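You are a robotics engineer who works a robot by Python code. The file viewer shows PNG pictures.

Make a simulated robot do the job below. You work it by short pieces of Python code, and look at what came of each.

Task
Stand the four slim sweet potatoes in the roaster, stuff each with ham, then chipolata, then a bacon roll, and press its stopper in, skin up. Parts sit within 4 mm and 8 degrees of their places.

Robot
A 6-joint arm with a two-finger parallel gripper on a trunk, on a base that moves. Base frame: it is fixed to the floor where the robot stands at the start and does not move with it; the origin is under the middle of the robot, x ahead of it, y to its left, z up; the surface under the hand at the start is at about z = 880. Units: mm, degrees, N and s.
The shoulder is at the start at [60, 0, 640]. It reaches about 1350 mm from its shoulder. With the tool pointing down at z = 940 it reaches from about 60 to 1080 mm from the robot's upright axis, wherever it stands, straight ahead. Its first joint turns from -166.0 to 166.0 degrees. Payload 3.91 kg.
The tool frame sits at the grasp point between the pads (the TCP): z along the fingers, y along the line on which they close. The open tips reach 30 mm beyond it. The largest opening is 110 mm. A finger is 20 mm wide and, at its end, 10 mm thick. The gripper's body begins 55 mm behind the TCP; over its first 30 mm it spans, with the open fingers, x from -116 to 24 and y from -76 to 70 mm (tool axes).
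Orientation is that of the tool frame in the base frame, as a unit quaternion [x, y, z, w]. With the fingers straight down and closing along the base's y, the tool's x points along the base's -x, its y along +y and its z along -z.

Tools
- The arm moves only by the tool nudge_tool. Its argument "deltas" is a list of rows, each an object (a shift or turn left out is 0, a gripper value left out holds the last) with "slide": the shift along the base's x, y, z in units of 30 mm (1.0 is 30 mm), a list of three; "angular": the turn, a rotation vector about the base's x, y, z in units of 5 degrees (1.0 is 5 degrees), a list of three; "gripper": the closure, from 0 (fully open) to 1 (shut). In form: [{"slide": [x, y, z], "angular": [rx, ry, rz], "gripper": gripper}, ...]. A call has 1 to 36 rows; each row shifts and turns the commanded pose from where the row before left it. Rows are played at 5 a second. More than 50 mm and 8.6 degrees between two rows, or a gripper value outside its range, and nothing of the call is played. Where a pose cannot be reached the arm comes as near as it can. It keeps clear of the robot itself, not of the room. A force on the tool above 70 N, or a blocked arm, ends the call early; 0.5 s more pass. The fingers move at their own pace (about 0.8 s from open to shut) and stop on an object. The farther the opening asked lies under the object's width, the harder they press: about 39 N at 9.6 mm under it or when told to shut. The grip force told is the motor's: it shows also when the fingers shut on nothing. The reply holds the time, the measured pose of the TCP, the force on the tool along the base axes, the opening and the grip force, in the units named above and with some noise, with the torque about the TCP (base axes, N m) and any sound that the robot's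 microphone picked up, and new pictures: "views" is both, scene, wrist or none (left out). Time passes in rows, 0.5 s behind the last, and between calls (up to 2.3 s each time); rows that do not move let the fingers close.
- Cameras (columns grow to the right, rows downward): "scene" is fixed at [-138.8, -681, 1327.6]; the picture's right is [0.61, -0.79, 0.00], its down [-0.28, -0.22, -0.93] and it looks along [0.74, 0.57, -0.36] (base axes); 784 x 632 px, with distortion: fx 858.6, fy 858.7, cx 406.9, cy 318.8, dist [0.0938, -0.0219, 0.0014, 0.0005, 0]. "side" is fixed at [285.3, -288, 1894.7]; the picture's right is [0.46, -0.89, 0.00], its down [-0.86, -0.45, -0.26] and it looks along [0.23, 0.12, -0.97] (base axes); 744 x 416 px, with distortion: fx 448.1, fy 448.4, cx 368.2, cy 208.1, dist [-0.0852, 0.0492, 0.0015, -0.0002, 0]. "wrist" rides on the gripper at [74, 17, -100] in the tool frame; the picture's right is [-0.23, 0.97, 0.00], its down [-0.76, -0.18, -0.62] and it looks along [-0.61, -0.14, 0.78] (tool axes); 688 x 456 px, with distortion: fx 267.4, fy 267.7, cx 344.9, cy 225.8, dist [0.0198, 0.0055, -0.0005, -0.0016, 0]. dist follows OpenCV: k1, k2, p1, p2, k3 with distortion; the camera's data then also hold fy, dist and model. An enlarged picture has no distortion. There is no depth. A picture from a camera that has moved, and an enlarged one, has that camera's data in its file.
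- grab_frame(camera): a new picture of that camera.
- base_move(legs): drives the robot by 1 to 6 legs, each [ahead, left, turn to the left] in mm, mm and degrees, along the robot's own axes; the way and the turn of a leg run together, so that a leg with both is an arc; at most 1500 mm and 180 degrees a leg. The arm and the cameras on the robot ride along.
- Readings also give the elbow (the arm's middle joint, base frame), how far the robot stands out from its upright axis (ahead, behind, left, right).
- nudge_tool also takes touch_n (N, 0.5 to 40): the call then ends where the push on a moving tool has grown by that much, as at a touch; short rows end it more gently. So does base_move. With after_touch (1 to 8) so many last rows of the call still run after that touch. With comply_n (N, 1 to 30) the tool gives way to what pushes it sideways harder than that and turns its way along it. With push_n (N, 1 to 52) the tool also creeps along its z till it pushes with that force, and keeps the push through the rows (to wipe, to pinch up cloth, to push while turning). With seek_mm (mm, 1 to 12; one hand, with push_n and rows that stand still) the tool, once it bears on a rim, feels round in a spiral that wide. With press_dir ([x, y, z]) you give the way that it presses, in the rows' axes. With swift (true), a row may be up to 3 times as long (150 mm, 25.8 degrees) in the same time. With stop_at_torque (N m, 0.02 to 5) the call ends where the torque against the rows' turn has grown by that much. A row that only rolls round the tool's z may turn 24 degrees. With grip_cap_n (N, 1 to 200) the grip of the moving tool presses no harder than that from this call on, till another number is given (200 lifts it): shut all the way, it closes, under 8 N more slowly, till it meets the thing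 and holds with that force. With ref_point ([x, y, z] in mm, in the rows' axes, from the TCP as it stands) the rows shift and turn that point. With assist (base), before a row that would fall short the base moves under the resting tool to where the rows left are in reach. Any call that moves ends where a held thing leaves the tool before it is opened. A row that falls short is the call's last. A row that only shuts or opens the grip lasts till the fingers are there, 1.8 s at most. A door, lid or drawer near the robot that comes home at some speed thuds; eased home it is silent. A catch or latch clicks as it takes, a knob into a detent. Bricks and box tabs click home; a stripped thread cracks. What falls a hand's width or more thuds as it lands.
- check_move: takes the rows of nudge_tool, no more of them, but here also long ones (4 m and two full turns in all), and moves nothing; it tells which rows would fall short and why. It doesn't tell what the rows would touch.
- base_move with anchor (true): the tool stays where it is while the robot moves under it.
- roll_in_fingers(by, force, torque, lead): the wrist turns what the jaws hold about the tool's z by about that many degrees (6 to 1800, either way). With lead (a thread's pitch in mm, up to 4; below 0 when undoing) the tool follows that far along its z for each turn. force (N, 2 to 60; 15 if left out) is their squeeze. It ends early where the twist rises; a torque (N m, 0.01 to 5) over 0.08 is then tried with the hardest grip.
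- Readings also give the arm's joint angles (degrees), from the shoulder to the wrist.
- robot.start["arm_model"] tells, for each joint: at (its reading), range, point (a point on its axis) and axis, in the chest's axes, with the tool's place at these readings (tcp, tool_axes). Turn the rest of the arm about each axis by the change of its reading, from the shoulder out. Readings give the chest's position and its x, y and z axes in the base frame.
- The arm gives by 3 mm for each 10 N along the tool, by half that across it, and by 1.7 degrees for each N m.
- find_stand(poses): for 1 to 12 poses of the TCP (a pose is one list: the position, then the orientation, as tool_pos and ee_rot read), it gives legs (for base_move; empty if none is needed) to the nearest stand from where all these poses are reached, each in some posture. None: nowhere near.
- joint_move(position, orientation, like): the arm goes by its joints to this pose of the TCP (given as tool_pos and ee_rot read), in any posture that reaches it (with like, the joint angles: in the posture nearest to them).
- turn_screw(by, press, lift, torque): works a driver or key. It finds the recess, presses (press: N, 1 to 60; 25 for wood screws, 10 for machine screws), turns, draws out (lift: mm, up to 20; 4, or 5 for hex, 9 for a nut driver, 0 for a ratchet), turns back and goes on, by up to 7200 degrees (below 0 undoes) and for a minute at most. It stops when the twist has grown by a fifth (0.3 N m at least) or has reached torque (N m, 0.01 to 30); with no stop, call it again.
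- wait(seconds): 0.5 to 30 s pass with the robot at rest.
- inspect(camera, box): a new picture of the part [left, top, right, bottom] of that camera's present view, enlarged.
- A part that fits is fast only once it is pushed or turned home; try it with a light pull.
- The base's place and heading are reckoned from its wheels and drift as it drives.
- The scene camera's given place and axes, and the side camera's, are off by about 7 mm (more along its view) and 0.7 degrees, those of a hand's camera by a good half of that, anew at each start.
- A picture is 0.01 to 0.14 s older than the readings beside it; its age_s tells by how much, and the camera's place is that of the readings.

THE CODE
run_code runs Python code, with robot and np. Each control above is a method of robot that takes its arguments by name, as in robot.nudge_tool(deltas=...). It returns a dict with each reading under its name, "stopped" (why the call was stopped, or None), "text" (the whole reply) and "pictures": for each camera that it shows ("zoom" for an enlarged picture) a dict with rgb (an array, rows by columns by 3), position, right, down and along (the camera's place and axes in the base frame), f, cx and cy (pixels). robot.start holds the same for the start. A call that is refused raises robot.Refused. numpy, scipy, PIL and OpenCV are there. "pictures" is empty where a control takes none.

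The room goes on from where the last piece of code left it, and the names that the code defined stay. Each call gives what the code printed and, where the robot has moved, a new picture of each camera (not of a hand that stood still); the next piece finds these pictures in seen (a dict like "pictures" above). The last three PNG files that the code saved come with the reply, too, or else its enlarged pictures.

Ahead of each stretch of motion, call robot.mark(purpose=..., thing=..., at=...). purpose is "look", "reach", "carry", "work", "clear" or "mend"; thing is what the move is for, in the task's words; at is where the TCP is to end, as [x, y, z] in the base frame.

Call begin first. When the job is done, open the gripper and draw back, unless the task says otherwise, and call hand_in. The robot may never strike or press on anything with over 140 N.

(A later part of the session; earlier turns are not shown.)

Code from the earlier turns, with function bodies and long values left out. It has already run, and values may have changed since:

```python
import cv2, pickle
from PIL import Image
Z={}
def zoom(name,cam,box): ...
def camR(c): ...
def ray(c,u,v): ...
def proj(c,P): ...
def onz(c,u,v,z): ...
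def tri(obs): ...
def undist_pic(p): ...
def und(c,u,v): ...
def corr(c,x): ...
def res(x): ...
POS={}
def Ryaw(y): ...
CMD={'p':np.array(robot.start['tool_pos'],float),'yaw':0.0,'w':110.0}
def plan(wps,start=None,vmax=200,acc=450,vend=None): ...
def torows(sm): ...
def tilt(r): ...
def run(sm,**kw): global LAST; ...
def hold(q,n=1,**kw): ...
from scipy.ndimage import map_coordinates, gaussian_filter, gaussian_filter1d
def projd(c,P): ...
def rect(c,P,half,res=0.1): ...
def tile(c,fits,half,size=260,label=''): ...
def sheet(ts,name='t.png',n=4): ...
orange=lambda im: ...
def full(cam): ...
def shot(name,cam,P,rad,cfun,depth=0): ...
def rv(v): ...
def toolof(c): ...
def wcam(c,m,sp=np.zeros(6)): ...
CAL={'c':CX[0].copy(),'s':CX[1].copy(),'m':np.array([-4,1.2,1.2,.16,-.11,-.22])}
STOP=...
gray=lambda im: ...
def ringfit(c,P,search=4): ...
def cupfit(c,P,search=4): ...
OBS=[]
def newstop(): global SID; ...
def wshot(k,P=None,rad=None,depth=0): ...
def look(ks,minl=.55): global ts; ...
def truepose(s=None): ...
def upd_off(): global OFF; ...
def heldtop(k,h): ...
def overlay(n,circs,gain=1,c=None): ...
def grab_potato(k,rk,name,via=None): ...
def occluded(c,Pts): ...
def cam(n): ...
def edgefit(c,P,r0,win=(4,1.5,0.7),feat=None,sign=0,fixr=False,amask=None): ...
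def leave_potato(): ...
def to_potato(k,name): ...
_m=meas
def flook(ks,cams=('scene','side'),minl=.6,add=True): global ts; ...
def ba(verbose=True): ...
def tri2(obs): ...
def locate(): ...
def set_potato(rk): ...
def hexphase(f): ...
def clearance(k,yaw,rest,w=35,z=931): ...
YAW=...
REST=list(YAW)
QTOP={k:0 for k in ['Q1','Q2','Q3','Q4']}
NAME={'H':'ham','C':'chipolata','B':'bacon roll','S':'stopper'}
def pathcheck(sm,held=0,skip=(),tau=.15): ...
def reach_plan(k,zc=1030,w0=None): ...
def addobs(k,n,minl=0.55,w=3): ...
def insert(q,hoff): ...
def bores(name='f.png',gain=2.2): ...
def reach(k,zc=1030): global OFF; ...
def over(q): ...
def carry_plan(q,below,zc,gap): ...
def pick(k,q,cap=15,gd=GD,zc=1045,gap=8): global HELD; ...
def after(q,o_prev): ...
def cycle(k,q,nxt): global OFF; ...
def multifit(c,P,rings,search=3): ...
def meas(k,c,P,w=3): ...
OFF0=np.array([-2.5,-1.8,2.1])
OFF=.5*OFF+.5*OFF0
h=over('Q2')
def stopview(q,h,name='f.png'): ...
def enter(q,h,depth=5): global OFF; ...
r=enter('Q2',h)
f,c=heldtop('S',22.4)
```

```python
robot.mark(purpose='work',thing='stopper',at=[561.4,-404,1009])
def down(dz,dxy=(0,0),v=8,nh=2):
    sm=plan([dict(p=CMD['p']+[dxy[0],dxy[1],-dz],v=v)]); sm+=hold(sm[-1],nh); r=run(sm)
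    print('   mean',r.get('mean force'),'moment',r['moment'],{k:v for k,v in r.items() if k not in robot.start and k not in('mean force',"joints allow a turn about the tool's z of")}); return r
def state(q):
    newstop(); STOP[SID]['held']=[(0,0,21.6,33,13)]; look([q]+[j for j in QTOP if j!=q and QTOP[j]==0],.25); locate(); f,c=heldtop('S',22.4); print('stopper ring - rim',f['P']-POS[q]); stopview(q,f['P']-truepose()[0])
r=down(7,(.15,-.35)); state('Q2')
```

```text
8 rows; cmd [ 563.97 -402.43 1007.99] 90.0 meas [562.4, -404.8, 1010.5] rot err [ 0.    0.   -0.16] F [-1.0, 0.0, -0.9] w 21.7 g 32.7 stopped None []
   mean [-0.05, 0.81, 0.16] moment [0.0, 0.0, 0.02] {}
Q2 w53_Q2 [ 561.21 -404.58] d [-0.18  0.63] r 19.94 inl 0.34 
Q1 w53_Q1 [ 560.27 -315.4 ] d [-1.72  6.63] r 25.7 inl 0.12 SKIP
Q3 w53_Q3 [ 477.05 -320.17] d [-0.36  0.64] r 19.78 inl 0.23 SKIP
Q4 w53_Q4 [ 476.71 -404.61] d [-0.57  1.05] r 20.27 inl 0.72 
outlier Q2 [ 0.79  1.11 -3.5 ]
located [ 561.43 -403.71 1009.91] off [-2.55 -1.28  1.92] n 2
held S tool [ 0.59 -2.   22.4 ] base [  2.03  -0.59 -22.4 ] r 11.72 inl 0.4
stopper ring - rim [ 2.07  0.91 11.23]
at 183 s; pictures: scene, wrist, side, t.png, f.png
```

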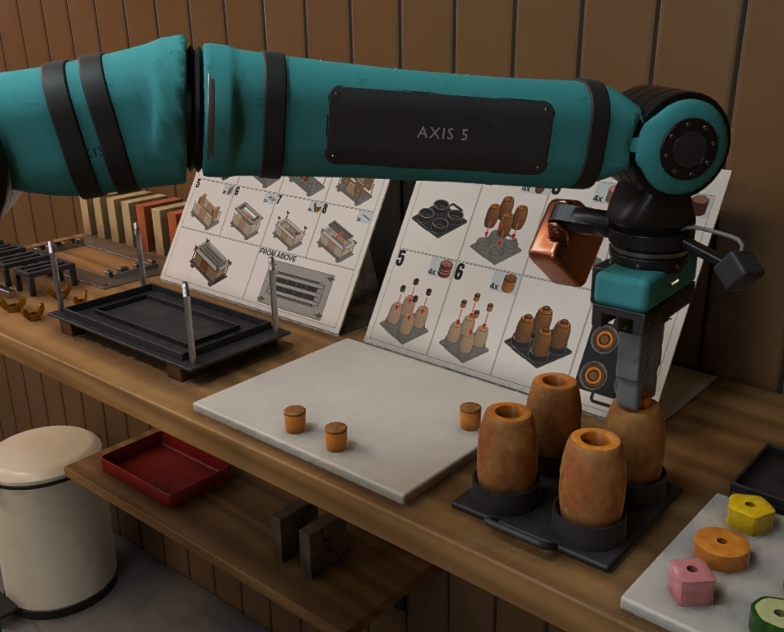

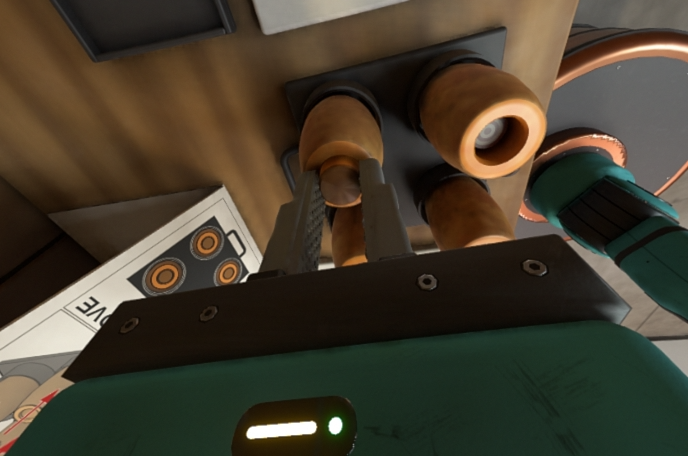

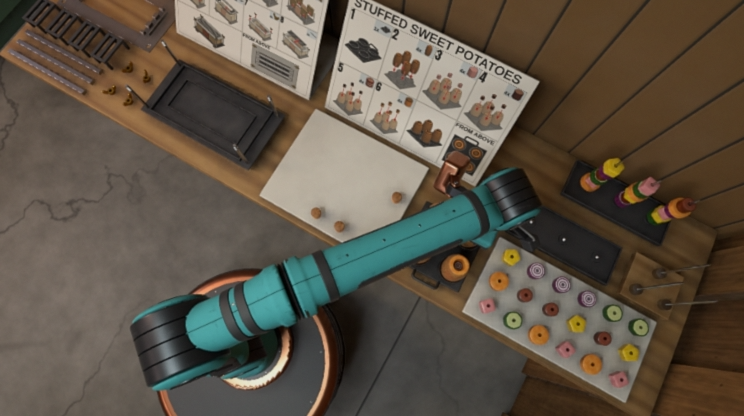

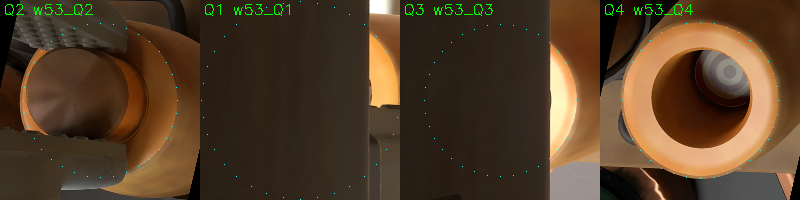

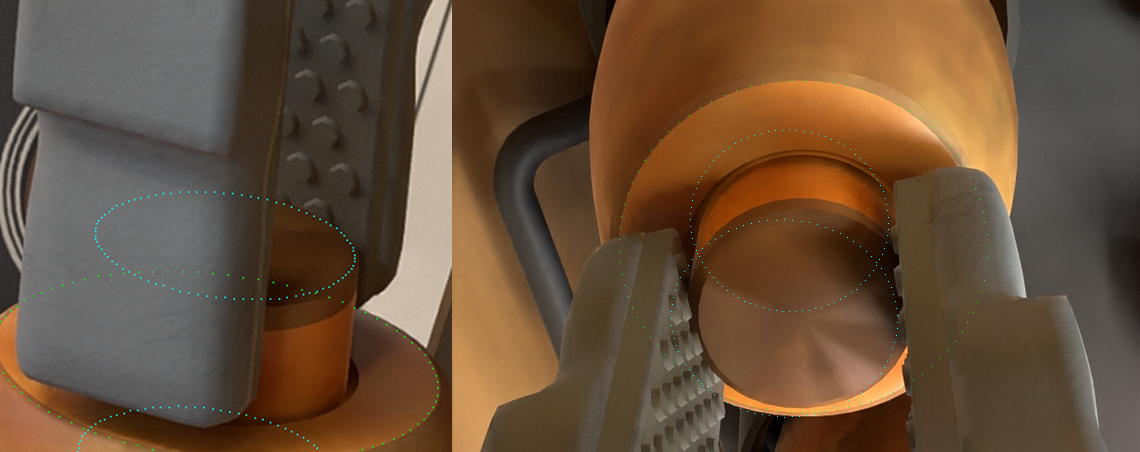

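```python
HT=truepose(51)[1].T@h
def state(q):
    newstop(); STOP[SID]['held']=[(0,0,21.6,33,13)]; look([q]+[j for j in QTOP if j!=q and QTOP[j]==0],.25); locate(); p,R=truepose(); print('stopper ring - rim',p+R@HT-POS[q]); stopview(q,R@HT)
r=down(2.5,v=6); print(r['text']); state('Q2')
```

```text
5 rows; cmd [ 563.97 -402.43 1005.49] 90.0 meas [561.5, -404.7, 1007.3] rot err [ 0.08  0.24 -0.16] F [-1.0, 0.7, 1.8] w 21.7 g 33.2 stopped None ['heard: snap']
   mean [-0.82, 1.16, 2.36] moment [0.14, 0.12, -0.01] {'heard': 'snap'}
clock: 183.8
tool_pos: [561.5, -404.7, 1007.3]
ee_rot: [-0.706, 0.708, 0.002, -0.001]
force: [-1.0, 0.7, 1.8]
mean force: [-0.82, 1.16, 2.36]
moment: [0.14, 0.12, -0.01]
gripper_width: 21.7
grasp_force: 33.2
joint angles: [38.9, 4.5, 0.0, 91.5, 0.0, 84.1, -128.8]
elbow: [131.7, -57.3, 1224.7]
joints allow a turn about the tool's z of: [300.0, -40.0]
robot x, y, heading: [-1.3, -0.4, 0.1]
stands out: [652.0, 305.0, 305.0, 505.0]
chest position: [61.6, -1.3, 638.8]
chest axes: [[1.0, 0.0, -0.0027], [0.0, 1.0, 0.0014], [0.0027, -0.0014, 1.0]]
heard: snap
Q2 w54_Q2 [ 560.29 -405.88] d [-1.09 -0.67] r 19.81 inl 0.34 
Q1 w54_Q1 none
Q3 w54_Q3 [ 476.56 -317.72] d [-0.86  3.08] r 21.95 inl 0.17 SKIP
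Q4 w54_Q4 [ 475.54 -405.12] d [-1.74  0.54] r 20.35 inl 0.64 
outlier Q2 [ 0.93  4.87 -6.67]
located [ 561.26 -403.5  1007.74] off [-2.72 -1.08  2.25] n 2
stopper ring - rim [-0.27  0.5   9.05]
at 184 s; pictures: scene, wrist, side, t.png, f.png
```

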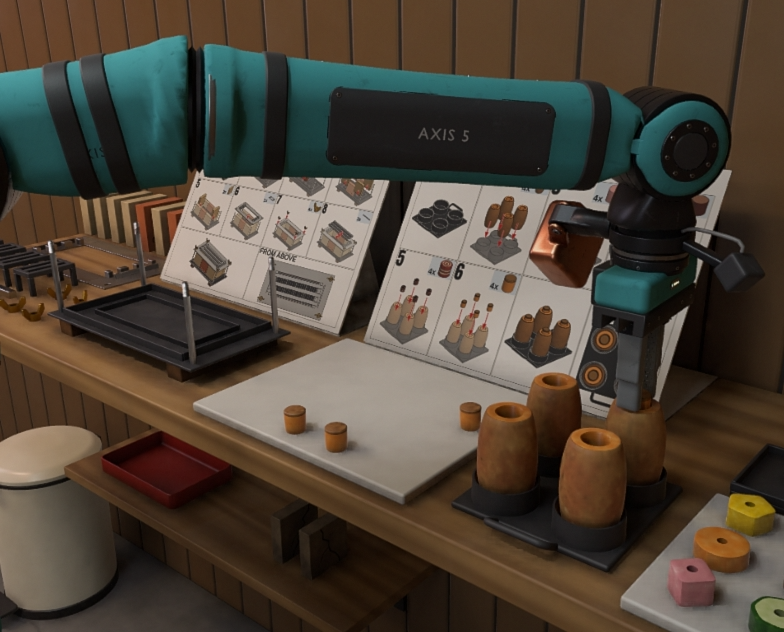

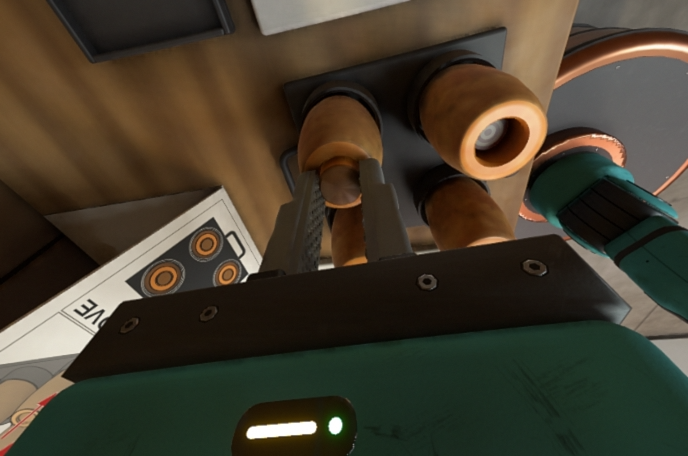

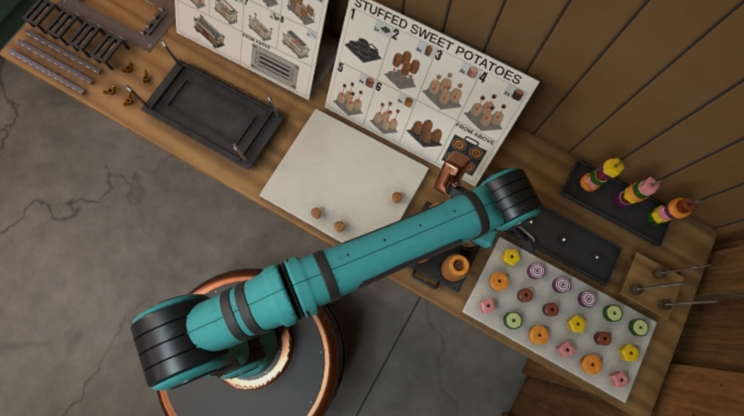

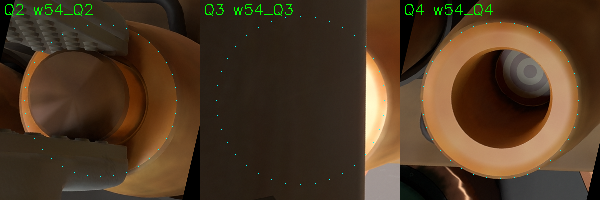

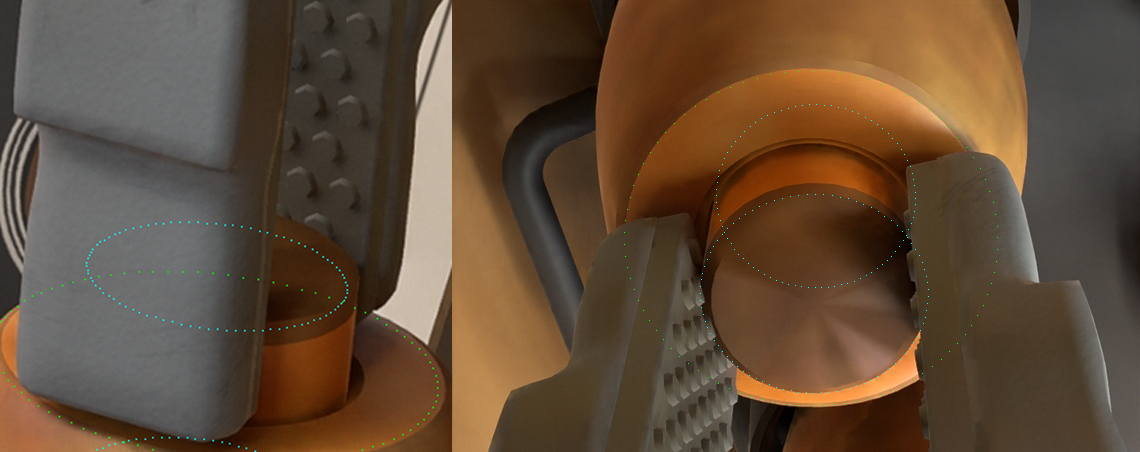

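```python
def rimz(q):
    full('scene'); n='c%d_r'%SID; c=shot(n,'scene',POS[q],27,lambda c:corr(c,CAL['c'])); tc=(c['position']-POS[q])[:2]; a0=np.arctan2(tc[1],tc[0])
    f=edgefit(c,POS[q],20.08,win=(5,2,.8),feat=orange,sign=-1,fixr=True,amask=lambda A:np.cos(A-a0)>-.2)
    d=(f['P']-POS[q])[:2]; u=tc/np.linalg.norm(tc); print('rim seen from scene: lift ~',round(float(-(d@u)*(c['position'][2]-POS[q][2])/np.linalg.norm(tc)),2),'side',round(float(d@[-u[1],u[0]]),2),'inl',round(f['inl'],2))
rimz('Q2')
r=down(-3,v=8,nh=3); rimz('Q2'); newstop(); wshot('Q2'); stopview('Q2',truepose()[1]@HT)
```

```text
rim seen from scene: lift ~ 0.14 side 0.82 inl 0.79
6 rows; cmd [ 563.97 -402.43 1008.49] 90.0 meas [561.8, -404.8, 1009.3] rot err [-0.08  0.08 -0.08] F [-0.2, 0.6, -1.9] w 21.6 g 32.8 stopped None []
   mean [-0.25, 0.43, -1.85] moment [-0.01, 0.02, -0.01] {}
rim seen from scene: lift ~ 0.84 side 1.17 inl 0.9
at 185 s; pictures: scene, wrist, side, f.png
```

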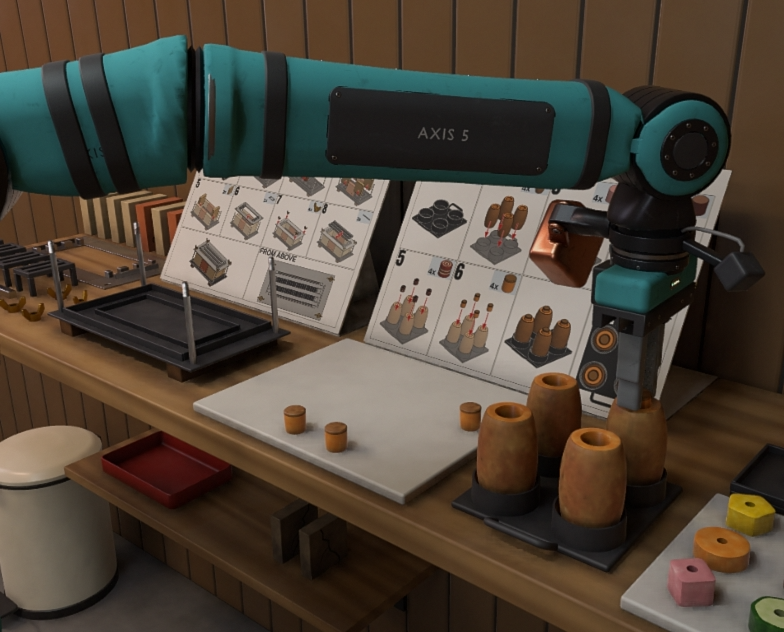

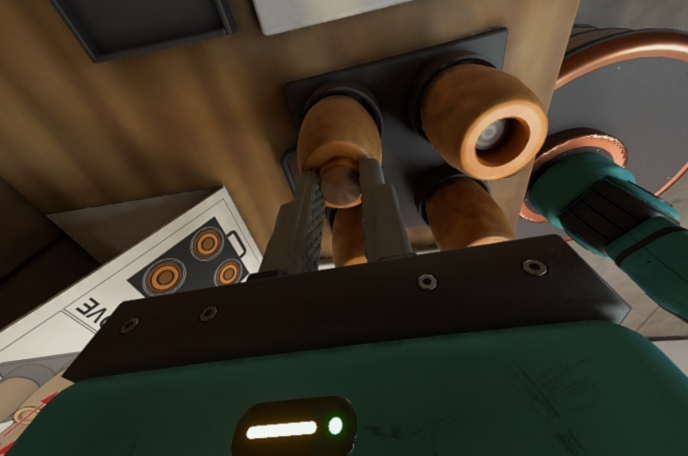

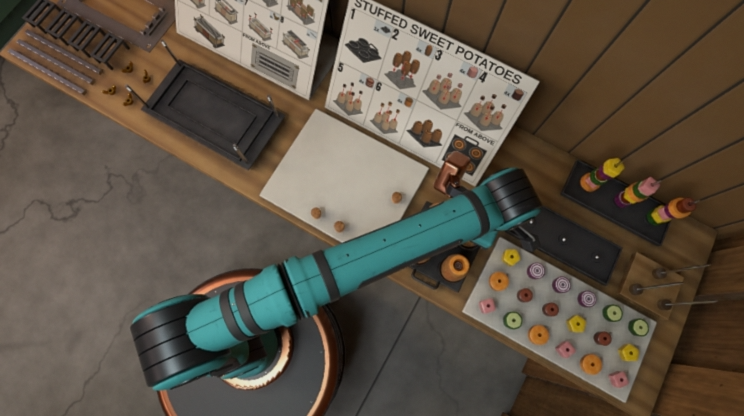

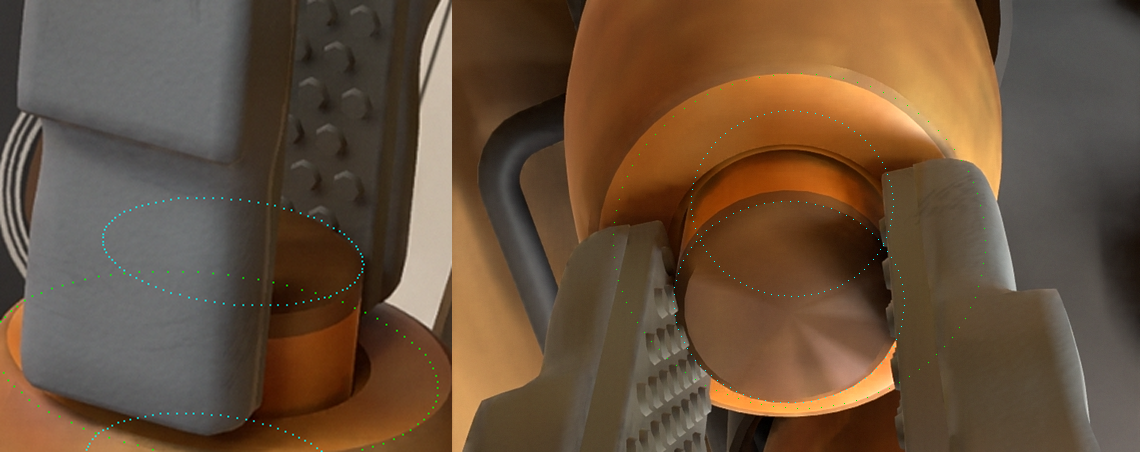

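```python
def letgo(q,dz=2.2):
    r=down(dz,v=8,nh=1)
    robot.mark(purpose='clear',thing='stopper',at=[float(x) for x in CMD['p']+OFF0+[0,0,30]])
    r=run(hold(dict(CMD,w=37),1)); QTOP[q]=11
def reach(k,zc=1046):
    global OFF
    OFF=OFF0.copy(); a=CMD['p']+OFF; t=np.r_[POS[k][:2],POS[k][2]+46]
    first=dict(p=np.r_[a[:2],zc]-OFF,r=(17,30),yaw=CMD['yaw'],v=110)
    if t[1]>-160:
        s=(-255-a[1])/(t[1]-a[1]); via=np.r_[a[:2]+(t-a)[:2]*s,zc-8]
        W=[first,dict(p=via-OFF,r=40),dict(p=t+[0,0,25]-OFF,r=(50,25),yaw=YAW[k]),dict(p=t-OFF)]
    else: W=[first,dict(p=np.r_[t[:2],zc-8]-OFF,r=(40,50)),dict(p=t+[0,0,12]-OFF,yaw=YAW[k]),dict(p=t-OFF)]
    sm=plan(W); q=min(QTOP,key=lambda q:np.linalg.norm(POS[q][:2]-CMD['p'][:2])); assert pathcheck(sm,skip=[q])>7
    print([np.round(x['p']-CMD['p'],1).tolist() for x in sm[:4]])
    robot.mark(purpose='reach',thing=NAME[k[0]],at=[float(POS[k][0]),float(POS[k][1]),float(POS[k][2]+22)])
    r=run(sm); assert r['stopped'] is None; newstop()
    look([k]+[j for j in REST if j!=k],.5); locate()
    ok=any(o['n']=='w%d_%s'%(SID,k) for o in OBS)
    if ok: f=meas(k,cam('w%d_%s'%(SID,k)),POS[k]); print('target d',f['P']-POS[k])
    return ok
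OFF0=np.array([-2.5,-1.5,2.0]); YAW.update(S2=60,S3=50,S4=50)
letgo('Q2'); print(reach('S2')); bores(gain=1.3)
```

```text
4 rows; cmd [ 563.97 -402.43 1006.29] 90.0 meas [562.3, -405.2, 1008.4] rot err [-0.16  0.   -0.08] F [1.0, -1.2, -0.5] w 21.6 g 32.6 stopped None []
   mean None moment [-0.09, -0.03, -0.01] {}
1 rows; cmd [ 563.97 -402.43 1006.29] 90.0 meas [562.6, -405.2, 1007.9] rot err [-0.16  0.   -0.08] F [-0.5, 0.1, 0.0] w 36.8 g 0.0 stopped None []
clear [('S2', 17.3), ('Q4', 27.8), ('Q1', 34.3), ('Q3', 46.2)]
[[0.0, 0.0, 9.0], [0.1, 2.0, 28.3], [0.8, 22.9, 36.4], [2.2, 61.0, 35.1]]
11 rows; cmd [ 570.59 -218.52  959.1 ] 60.0 meas [566.9, -220.0, 961.5] rot err [-0.21  0.14 -0.16] F [0.7, -0.2, -0.3] w 36.8 g 0.0 stopped None []
S2 w56_S2 [ 568.69 -220.17] d [ 0.6  -0.15] r 11.72 inl 0.83 
S3 w56_S3 [ 446.95 -134.83] d [ 0.6  -0.15] r 11.72 inl 0.81 
S4 w56_S4 [450.14 -72.57] d [0.65 0.1 ] r 11.72 inl 0.91 
located [ 567.72 -219.87  961.26] off [-2.87 -1.35  2.17] n 3
target d [ 0.05 -0.1   0.  ]
True
Q1 side d [ 0.02 -0.04] from cup [-0.94 -1.18] 0.99
Q2 side d [ 2.12 -0.68] from cup [ 1.78 -0.01] 0.98
Q3 side d [ 0.04 -0.02] from cup [-0.44 -1.09] 0.96
Q4 side d [-0.04  0.04] from cup [ 0.61 -0.98] 0.99
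at 189 s; pictures: scene, wrist, side, t.png, f.png
```

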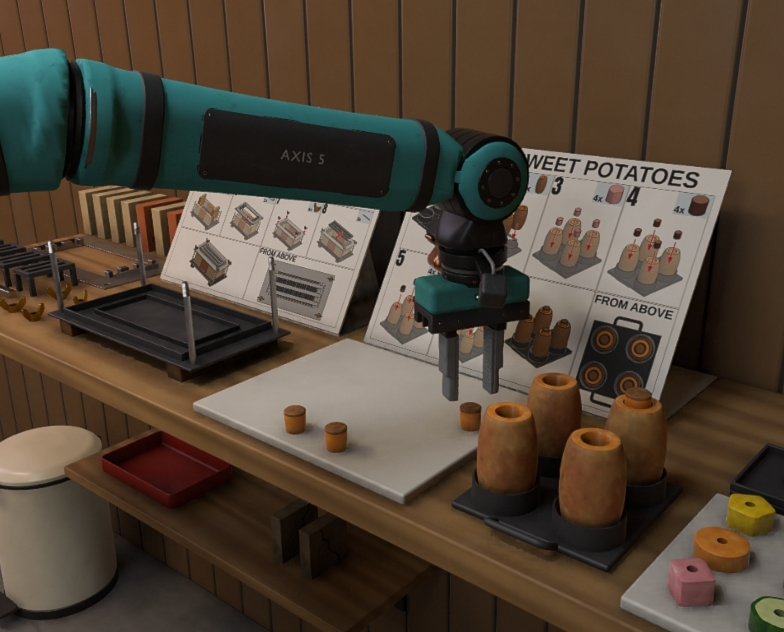

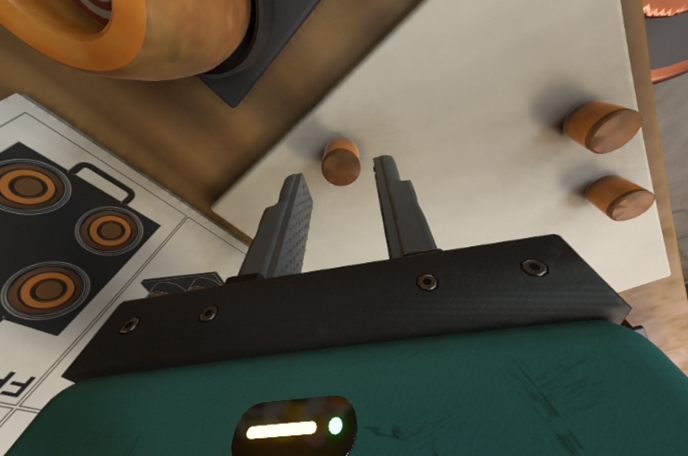

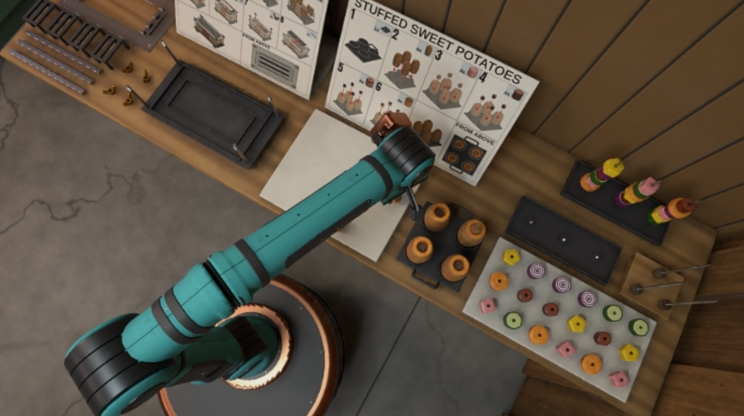

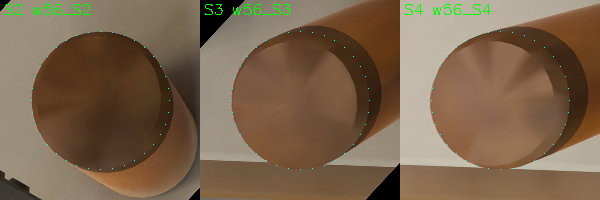

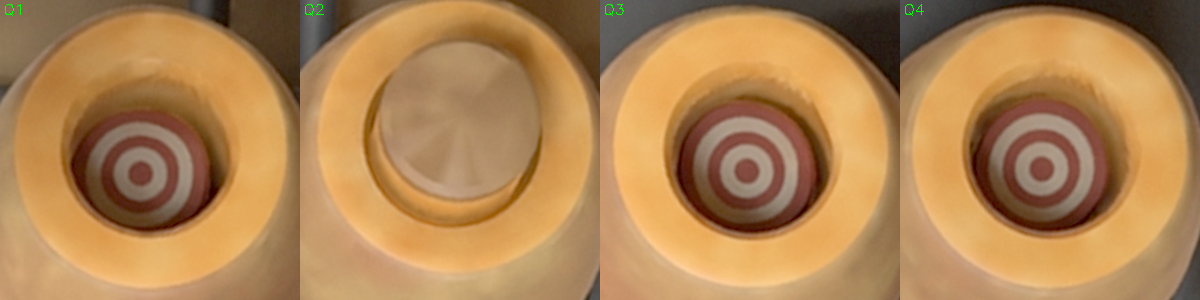

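```python
def final(qs,name='o.png'):
    full('scene'); full('side'); T=[]
    for q in qs:
        ob=[];os_=[]
        for cm,a in(('scene','c'),('side','s')):
            n=a+'fin'+q; c=shot(n,cm,POS[q]+[0,0,10],27,lambda c:corr(c,CAL[a]),10); tc=(c['position']-POS[q])[:2]; a0=np.arctan2(tc[1],tc[0])
            f=edgefit(c,POS[q],20.08,win=(4,1.5,.7),feat=orange,sign=-1,fixr=(a=='c'),amask=(lambda A:np.cos(A-a0)>-.6) if a=='c' else None); ob.append((n,*proj(c,f['P'])[0]))
        P=tri2(ob)
        for a in 'cs':
            n=a+'fin'+q; c=cam(n); best=None
            g=multifit(c,P+[0,0,10],[(0,11.72),(.8,10.8),(-2.3,11.72,1)],3 if a=='c' else 1.2); os_.append((n,*proj(c,g[0])[0]))
        S=tri2(os_); print(q,'top',P,'from cup',(P-POS['R'+q[1]])[:2],'stopper top - rim',S+[0,0,.8]-P); POS[q]=np.r_[P[:2],POS[q][2]]
        im=overlay('cfin'+q,[(S,11.72,(0,255,255)),(P,20.1,(0,255,0))],1.4); u,v=proj(cam('cfin'+q),P)[0].astype(int); T.append(im[v-150:v+150,u-150:u+150])
    sheet(T,name)
final(['Q2'])
print(clearance('S2',60,REST,37,937))
OFF=.5*OFF+.5*OFF0
pick('S2','Q1',cap=35,gd=7.6,zc=1052,gap=7)
h=over('Q1'); stopview('Q1',h)
```

```text
Q2 top [ 563.5  -405.91  976.3 ] from cup [ 1.78 -0.03] stopper top - rim [-1.03  0.43 11.  ]
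{'nb': 99, 'card': np.float64(52.61290422893202), 'pot': np.float64(44.38961176480029), 'post': np.float64(239.53517357235353)}
5 rows; cmd [ 570.73 -218.57  935.44] 60.0 meas [568.3, -220.9, 936.3] rot err [-0.11  0.2  -0.16] F [0.5, 0.4, -0.1] w 21.8 g 33.0 stopped None []
clear [('Q1', 7.1), ('Q2', 39.9), ('Q3', 40.8), ('card', 52.9)]
9 rows; cmd [ 564.49 -320.52 1027.29] 60.0 meas [561.7, -322.1, 1028.3] rot err [-0.11  0.2  -0.16] F [-0.1, 0.1, 0.4] w 21.8 g 33.6 stopped None []
Q1 w57_Q1 [ 562.13 -321.  ] d [0.14 1.02] r 20.23 inl 0.46 
Q3 w57_Q3 [ 477.2 -320. ] d [-0.21  0.8 ] r 20.07 inl 0.88 
located [ 561.49 -321.85 1028.42] off [-3.   -1.32  1.14] n 2
held S tool [-0.38 -0.07 22.4 ] base [  0.17   0.31 -22.4 ] r 11.72 inl 0.45
part-hole [-0.33  0.48]
at 193 s; pictures: scene, wrist, side, o.png, t.png, f.png
```

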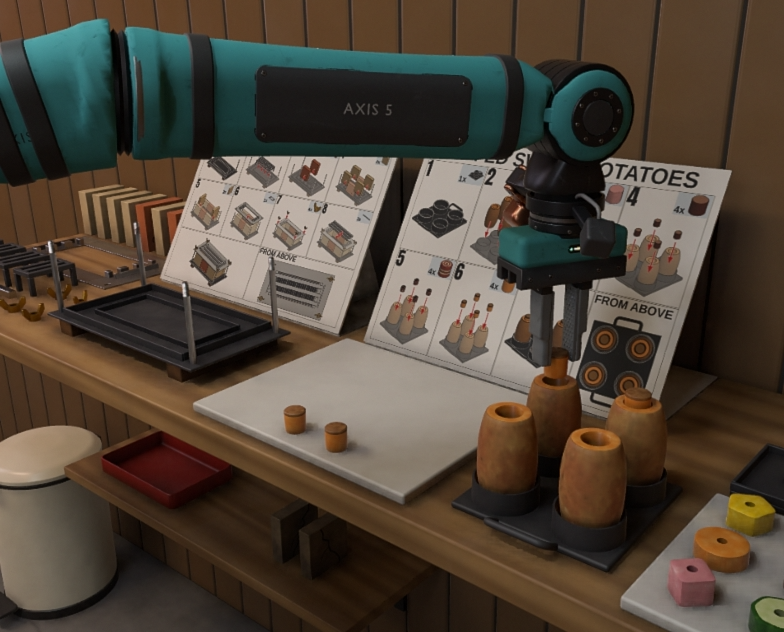

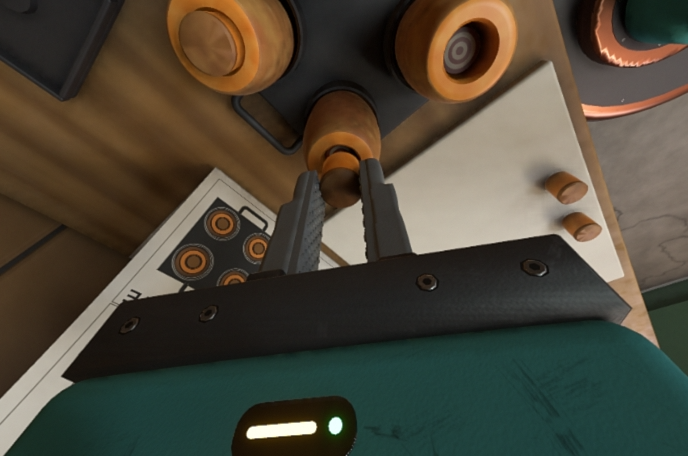

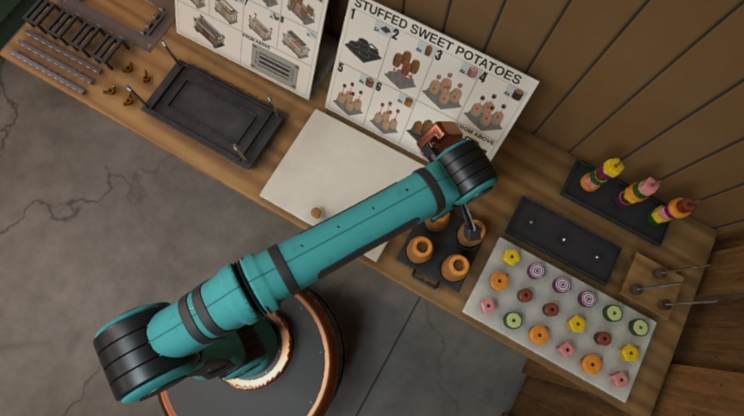

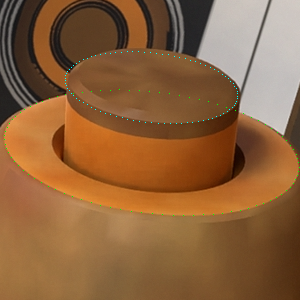

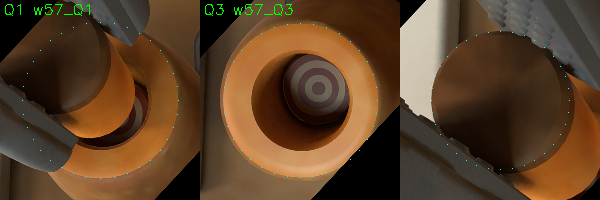

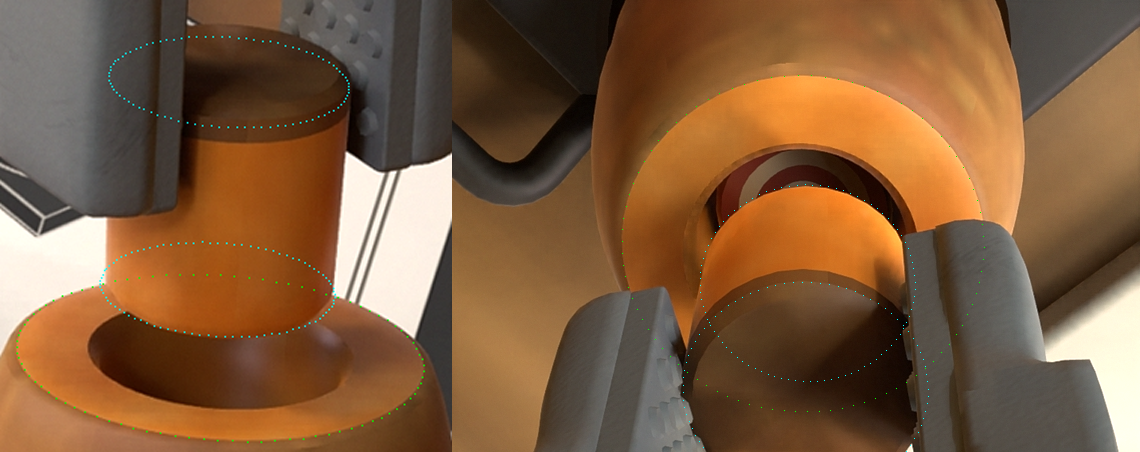

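```python
def press(q,h,zcmd):
    global OFF,HT
    HT=truepose()[1].T@h
    wt=np.array([.65,.6,.5]); OFF=wt*OFF+(1-wt)*OFF0
    robot.mark(purpose='work',thing='stopper',at=[float(POS[q][0]),float(POS[q][1]),1008])
    g=np.r_[POS[q][:2]-h[:2]-OFF[:2],zcmd]
    sm=plan([dict(p=np.r_[g[:2],CMD['p'][2]-4],r=1.5,v=25),dict(p=g+[0,0,6],v=18),dict(p=g,v=8)]); sm+=hold(sm[-1],2)
    r=run(sm); print('   mean',r.get('mean force'),r['moment']); return r
h2=h+truepose()[1]@np.array([.3,0,0])
r=press('Q1',h2,1004.7); rimz('Q1'); state('Q1')
```

```text
11 rows; cmd [ 564.79 -320.68 1004.7 ] 60.0 meas [562.3, -322.5, 1008.2] rot err [-0.06  0.1  -0.16] F [-0.5, 1.5, 3.9] w 21.8 g 33.2 stopped None ['heard: snap']
   mean [-0.48, 1.15, 3.66] [0.05, 0.03, 0.07]
rim seen from scene: lift ~ -0.19 side 0.42 inl 0.87
Q1 w58_Q1 [ 561.81 -322.19] d [-0.18 -0.16] r 20.42 inl 0.33 
Q3 w58_Q3 [ 476.15 -320.35] d [-1.26  0.45] r 20.52 inl 0.74 
located [ 562.38 -322.18 1007.24] off [-2.42 -1.5   2.54] n 2
stopper ring - rim [ 0.44 -0.12  8.55]
at 196 s; pictures: scene, wrist, side, t.png, f.png
```

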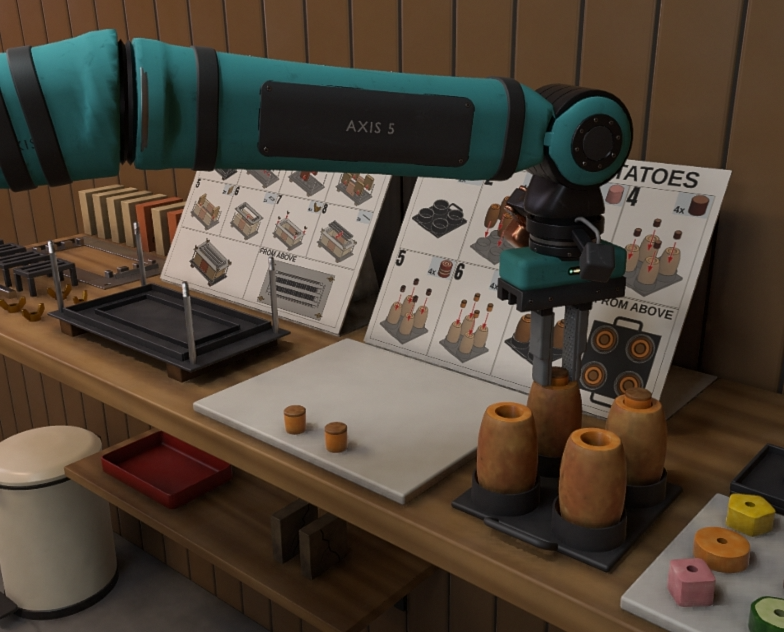

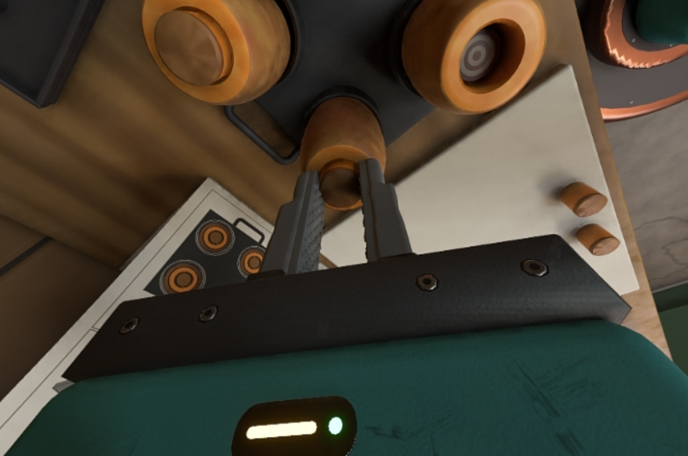

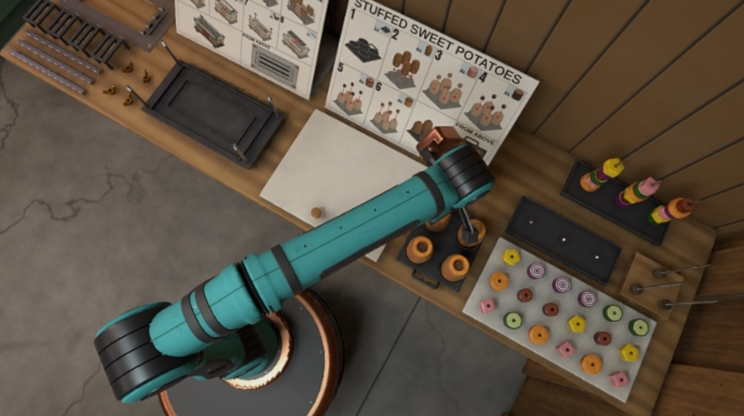

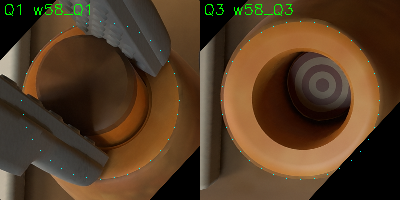

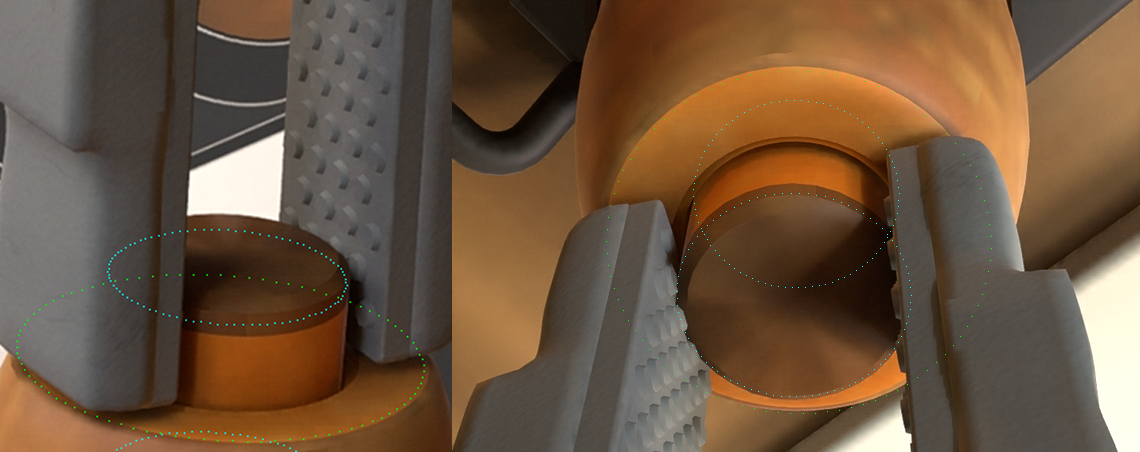

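```python
def pulltest(q,dz=3.6):
    r=down(-dz,v=9,nh=3); rimz(q); assert r['mean force'][2]<-1.1 and 'heard' not in r
    newstop(); STOP[SID]['held']=[(0,0,21.6,33,13)]
def letgo(q,dz=2.4,dxy=(0,0)):
    p=CMD['p']; sm=[dict(CMD,p=p+[dxy[0],dxy[1],-.25*dz]),dict(CMD,p=p+[dxy[0],dxy[1],-dz])]; sm+=hold(sm[-1],1); r=run(sm)
    robot.mark(purpose='clear',thing='stopper',at=[float(x) for x in CMD['p']+OFF0+[0,0,30]])
    r=run(hold(dict(CMD,w=37),1)); QTOP[q]=11
pulltest('Q1'); letgo('Q1',dxy=(.5,1.3)); print(reach('S3')); final(['Q1','Q2']); bores(gain=1.3)
```

```text
6 rows; cmd [ 564.79 -320.68 1008.3 ] 60.0 meas [562.7, -322.4, 1009.3] rot err [-0.11  0.2  -0.16] F [-0.1, -0.7, -2.4] w 21.8 g 33.0 stopped None []
   mean [0.39, 0.04, -2.06] moment [-0.01, -0.01, -0.07] {}
rim seen from scene: lift ~ 1.32 side 0.38 inl 0.88
3 rows; cmd [ 565.29 -319.38 1005.9 ] 60.0 meas [562.9, -320.1, 1007.5] rot err [-0.11  0.2  -0.16] F [-0.4, 0.0, -0.3] w 21.8 g 33.0 stopped None []
1 rows; cmd [ 565.29 -319.38 1005.9 ] 60.0 meas [563.3, -320.3, 1007.1] rot err [-0.11  0.2  -0.16] F [0.6, -0.6, 0.0] w 36.5 g 0.2 stopped None []
clear [('S3', 17.3), ('Q3', 28.0), ('S4', 32.7), ('Q2', 37.0)]
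[[0.0, 0.0, 8.2], [-0.6, 1.0, 27.0], [-9.5, 15.2, 35.4], [-27.7, 44.2, 32.4]]
11 rows; cmd [ 448.85 -133.18  959.1 ] 50.0 meas [445.7, -133.6, 960.7] rot err [ 0.15 -0.06  0.05] F [-0.6, 0.3, -0.5] w 36.5 g 0.0 stopped None []
S3 w60_S3 [ 446.2  -134.68] d [-0.15  0.  ] r 11.72 inl 0.8 
S4 w60_S4 none
located [ 445.85 -134.16  961.22] off [-3.   -0.98  2.12] n 1
target d [-0.1   0.05  0.  ]
True
Q1 top [ 562.54 -321.17  976.35] from cup [-0.4  -0.28] stopper top - rim [-0.22  0.36 10.87]
Q2 top [ 563.53 -405.88  976.27] from cup [ 1.81 -0.  ] stopper top - rim [-1.01  0.46 10.98]
Q1 side d [ 0.03 -0.02] from cup [-0.37 -0.3 ] 0.99
Q2 side d [-0.04  0.  ] from cup [ 1.77 -0.  ] 1.0
Q3 side d [ 0.   -0.01] from cup [-0.48 -1.09] 0.97
Q4 side d [-0.05  0.03] from cup [ 0.6  -0.99] 1.0
at 201 s; pictures: scene, wrist, side, t.png, o.png, f.png
```

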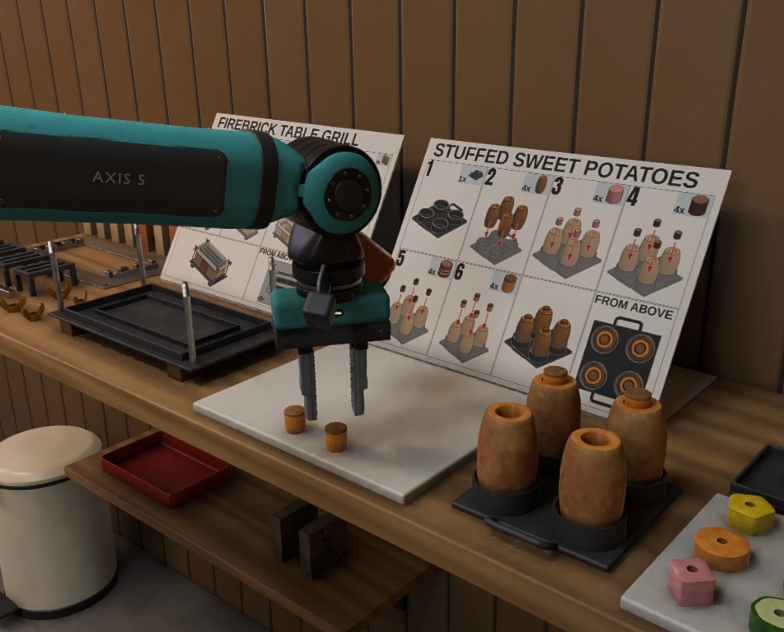

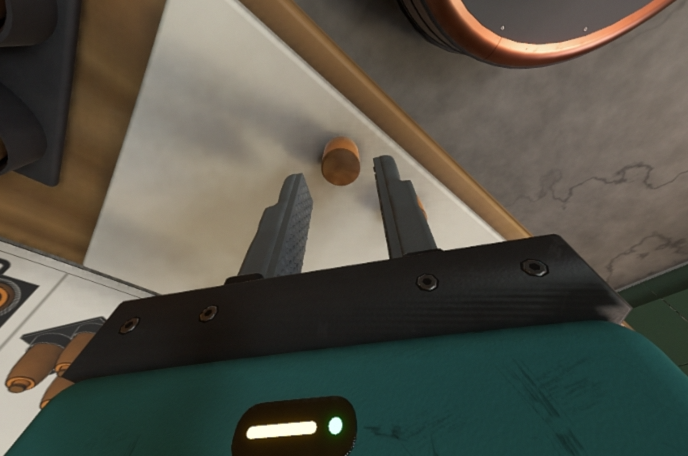

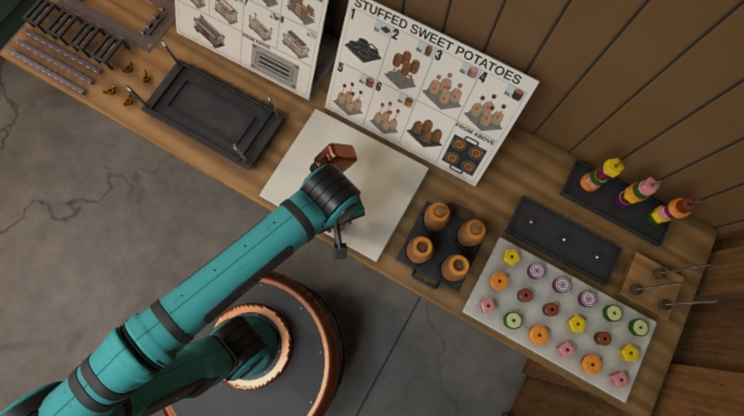

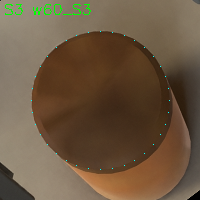

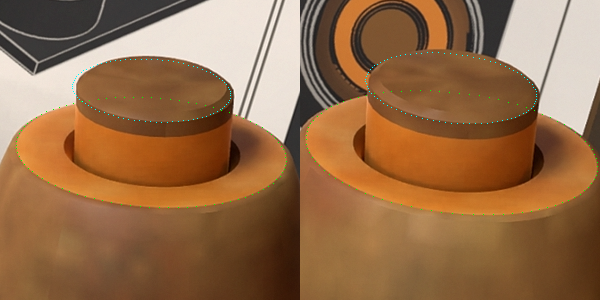

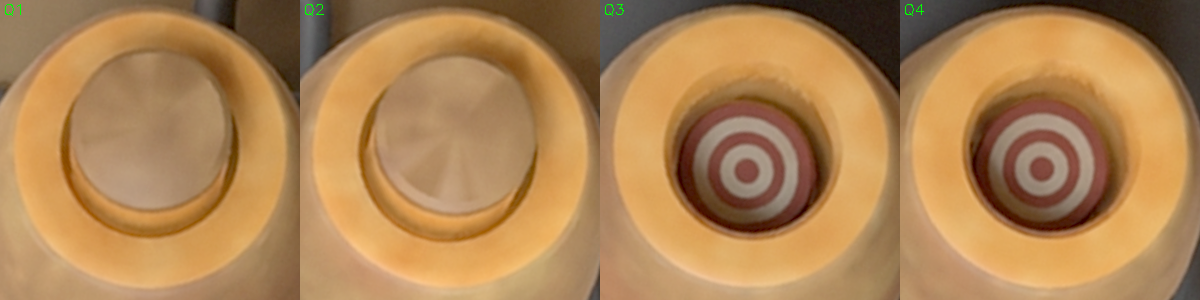

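```python
OFF0=np.array([-2.6,-1.5,1.8]); OFF=.5*OFF+.5*OFF0
pick('S3','Q4',cap=35,gd=7.6,zc=1052,gap=7)
h=over('Q4'); stopview('Q4',h)
```

```text
5 rows; cmd [ 449.09 -133.36  935.58] 50.0 meas [446.8, -135.2, 937.9] rot err [0.1  0.05 0.05] F [-0.1, -0.2, 0.2] w 21.8 g 32.8 stopped None []
clear [('Q4', 7.2), ('Q3', 27.6), ('S4', 30.9), ('Q2', 38.5)]
12 rows; cmd [ 479.88 -404.16 1027.49] 50.0 meas [477.8, -406.5, 1028.5] rot err [0.1  0.05 0.05] F [0.5, 0.7, 0.4] w 21.8 g 33.1 stopped None []
Q4 w61_Q4 [ 477.6  -405.13] d [0.32 0.53] r 20.09 inl 0.47 
Q3 w61_Q3 [ 477.86 -320.07] d [0.45 0.73] r 20.26 inl 0.7 
located [ 477.46 -406.09 1029.47] off [-2.42 -1.93  1.98] n 2
held S tool [ 0.61 -0.12 22.4 ] base [ -0.34  -0.48 -22.4 ] r 11.72 inl 0.48
part-hole [-0.16 -0.91]
at 206 s; pictures: scene, wrist, side, t.png, f.png
```

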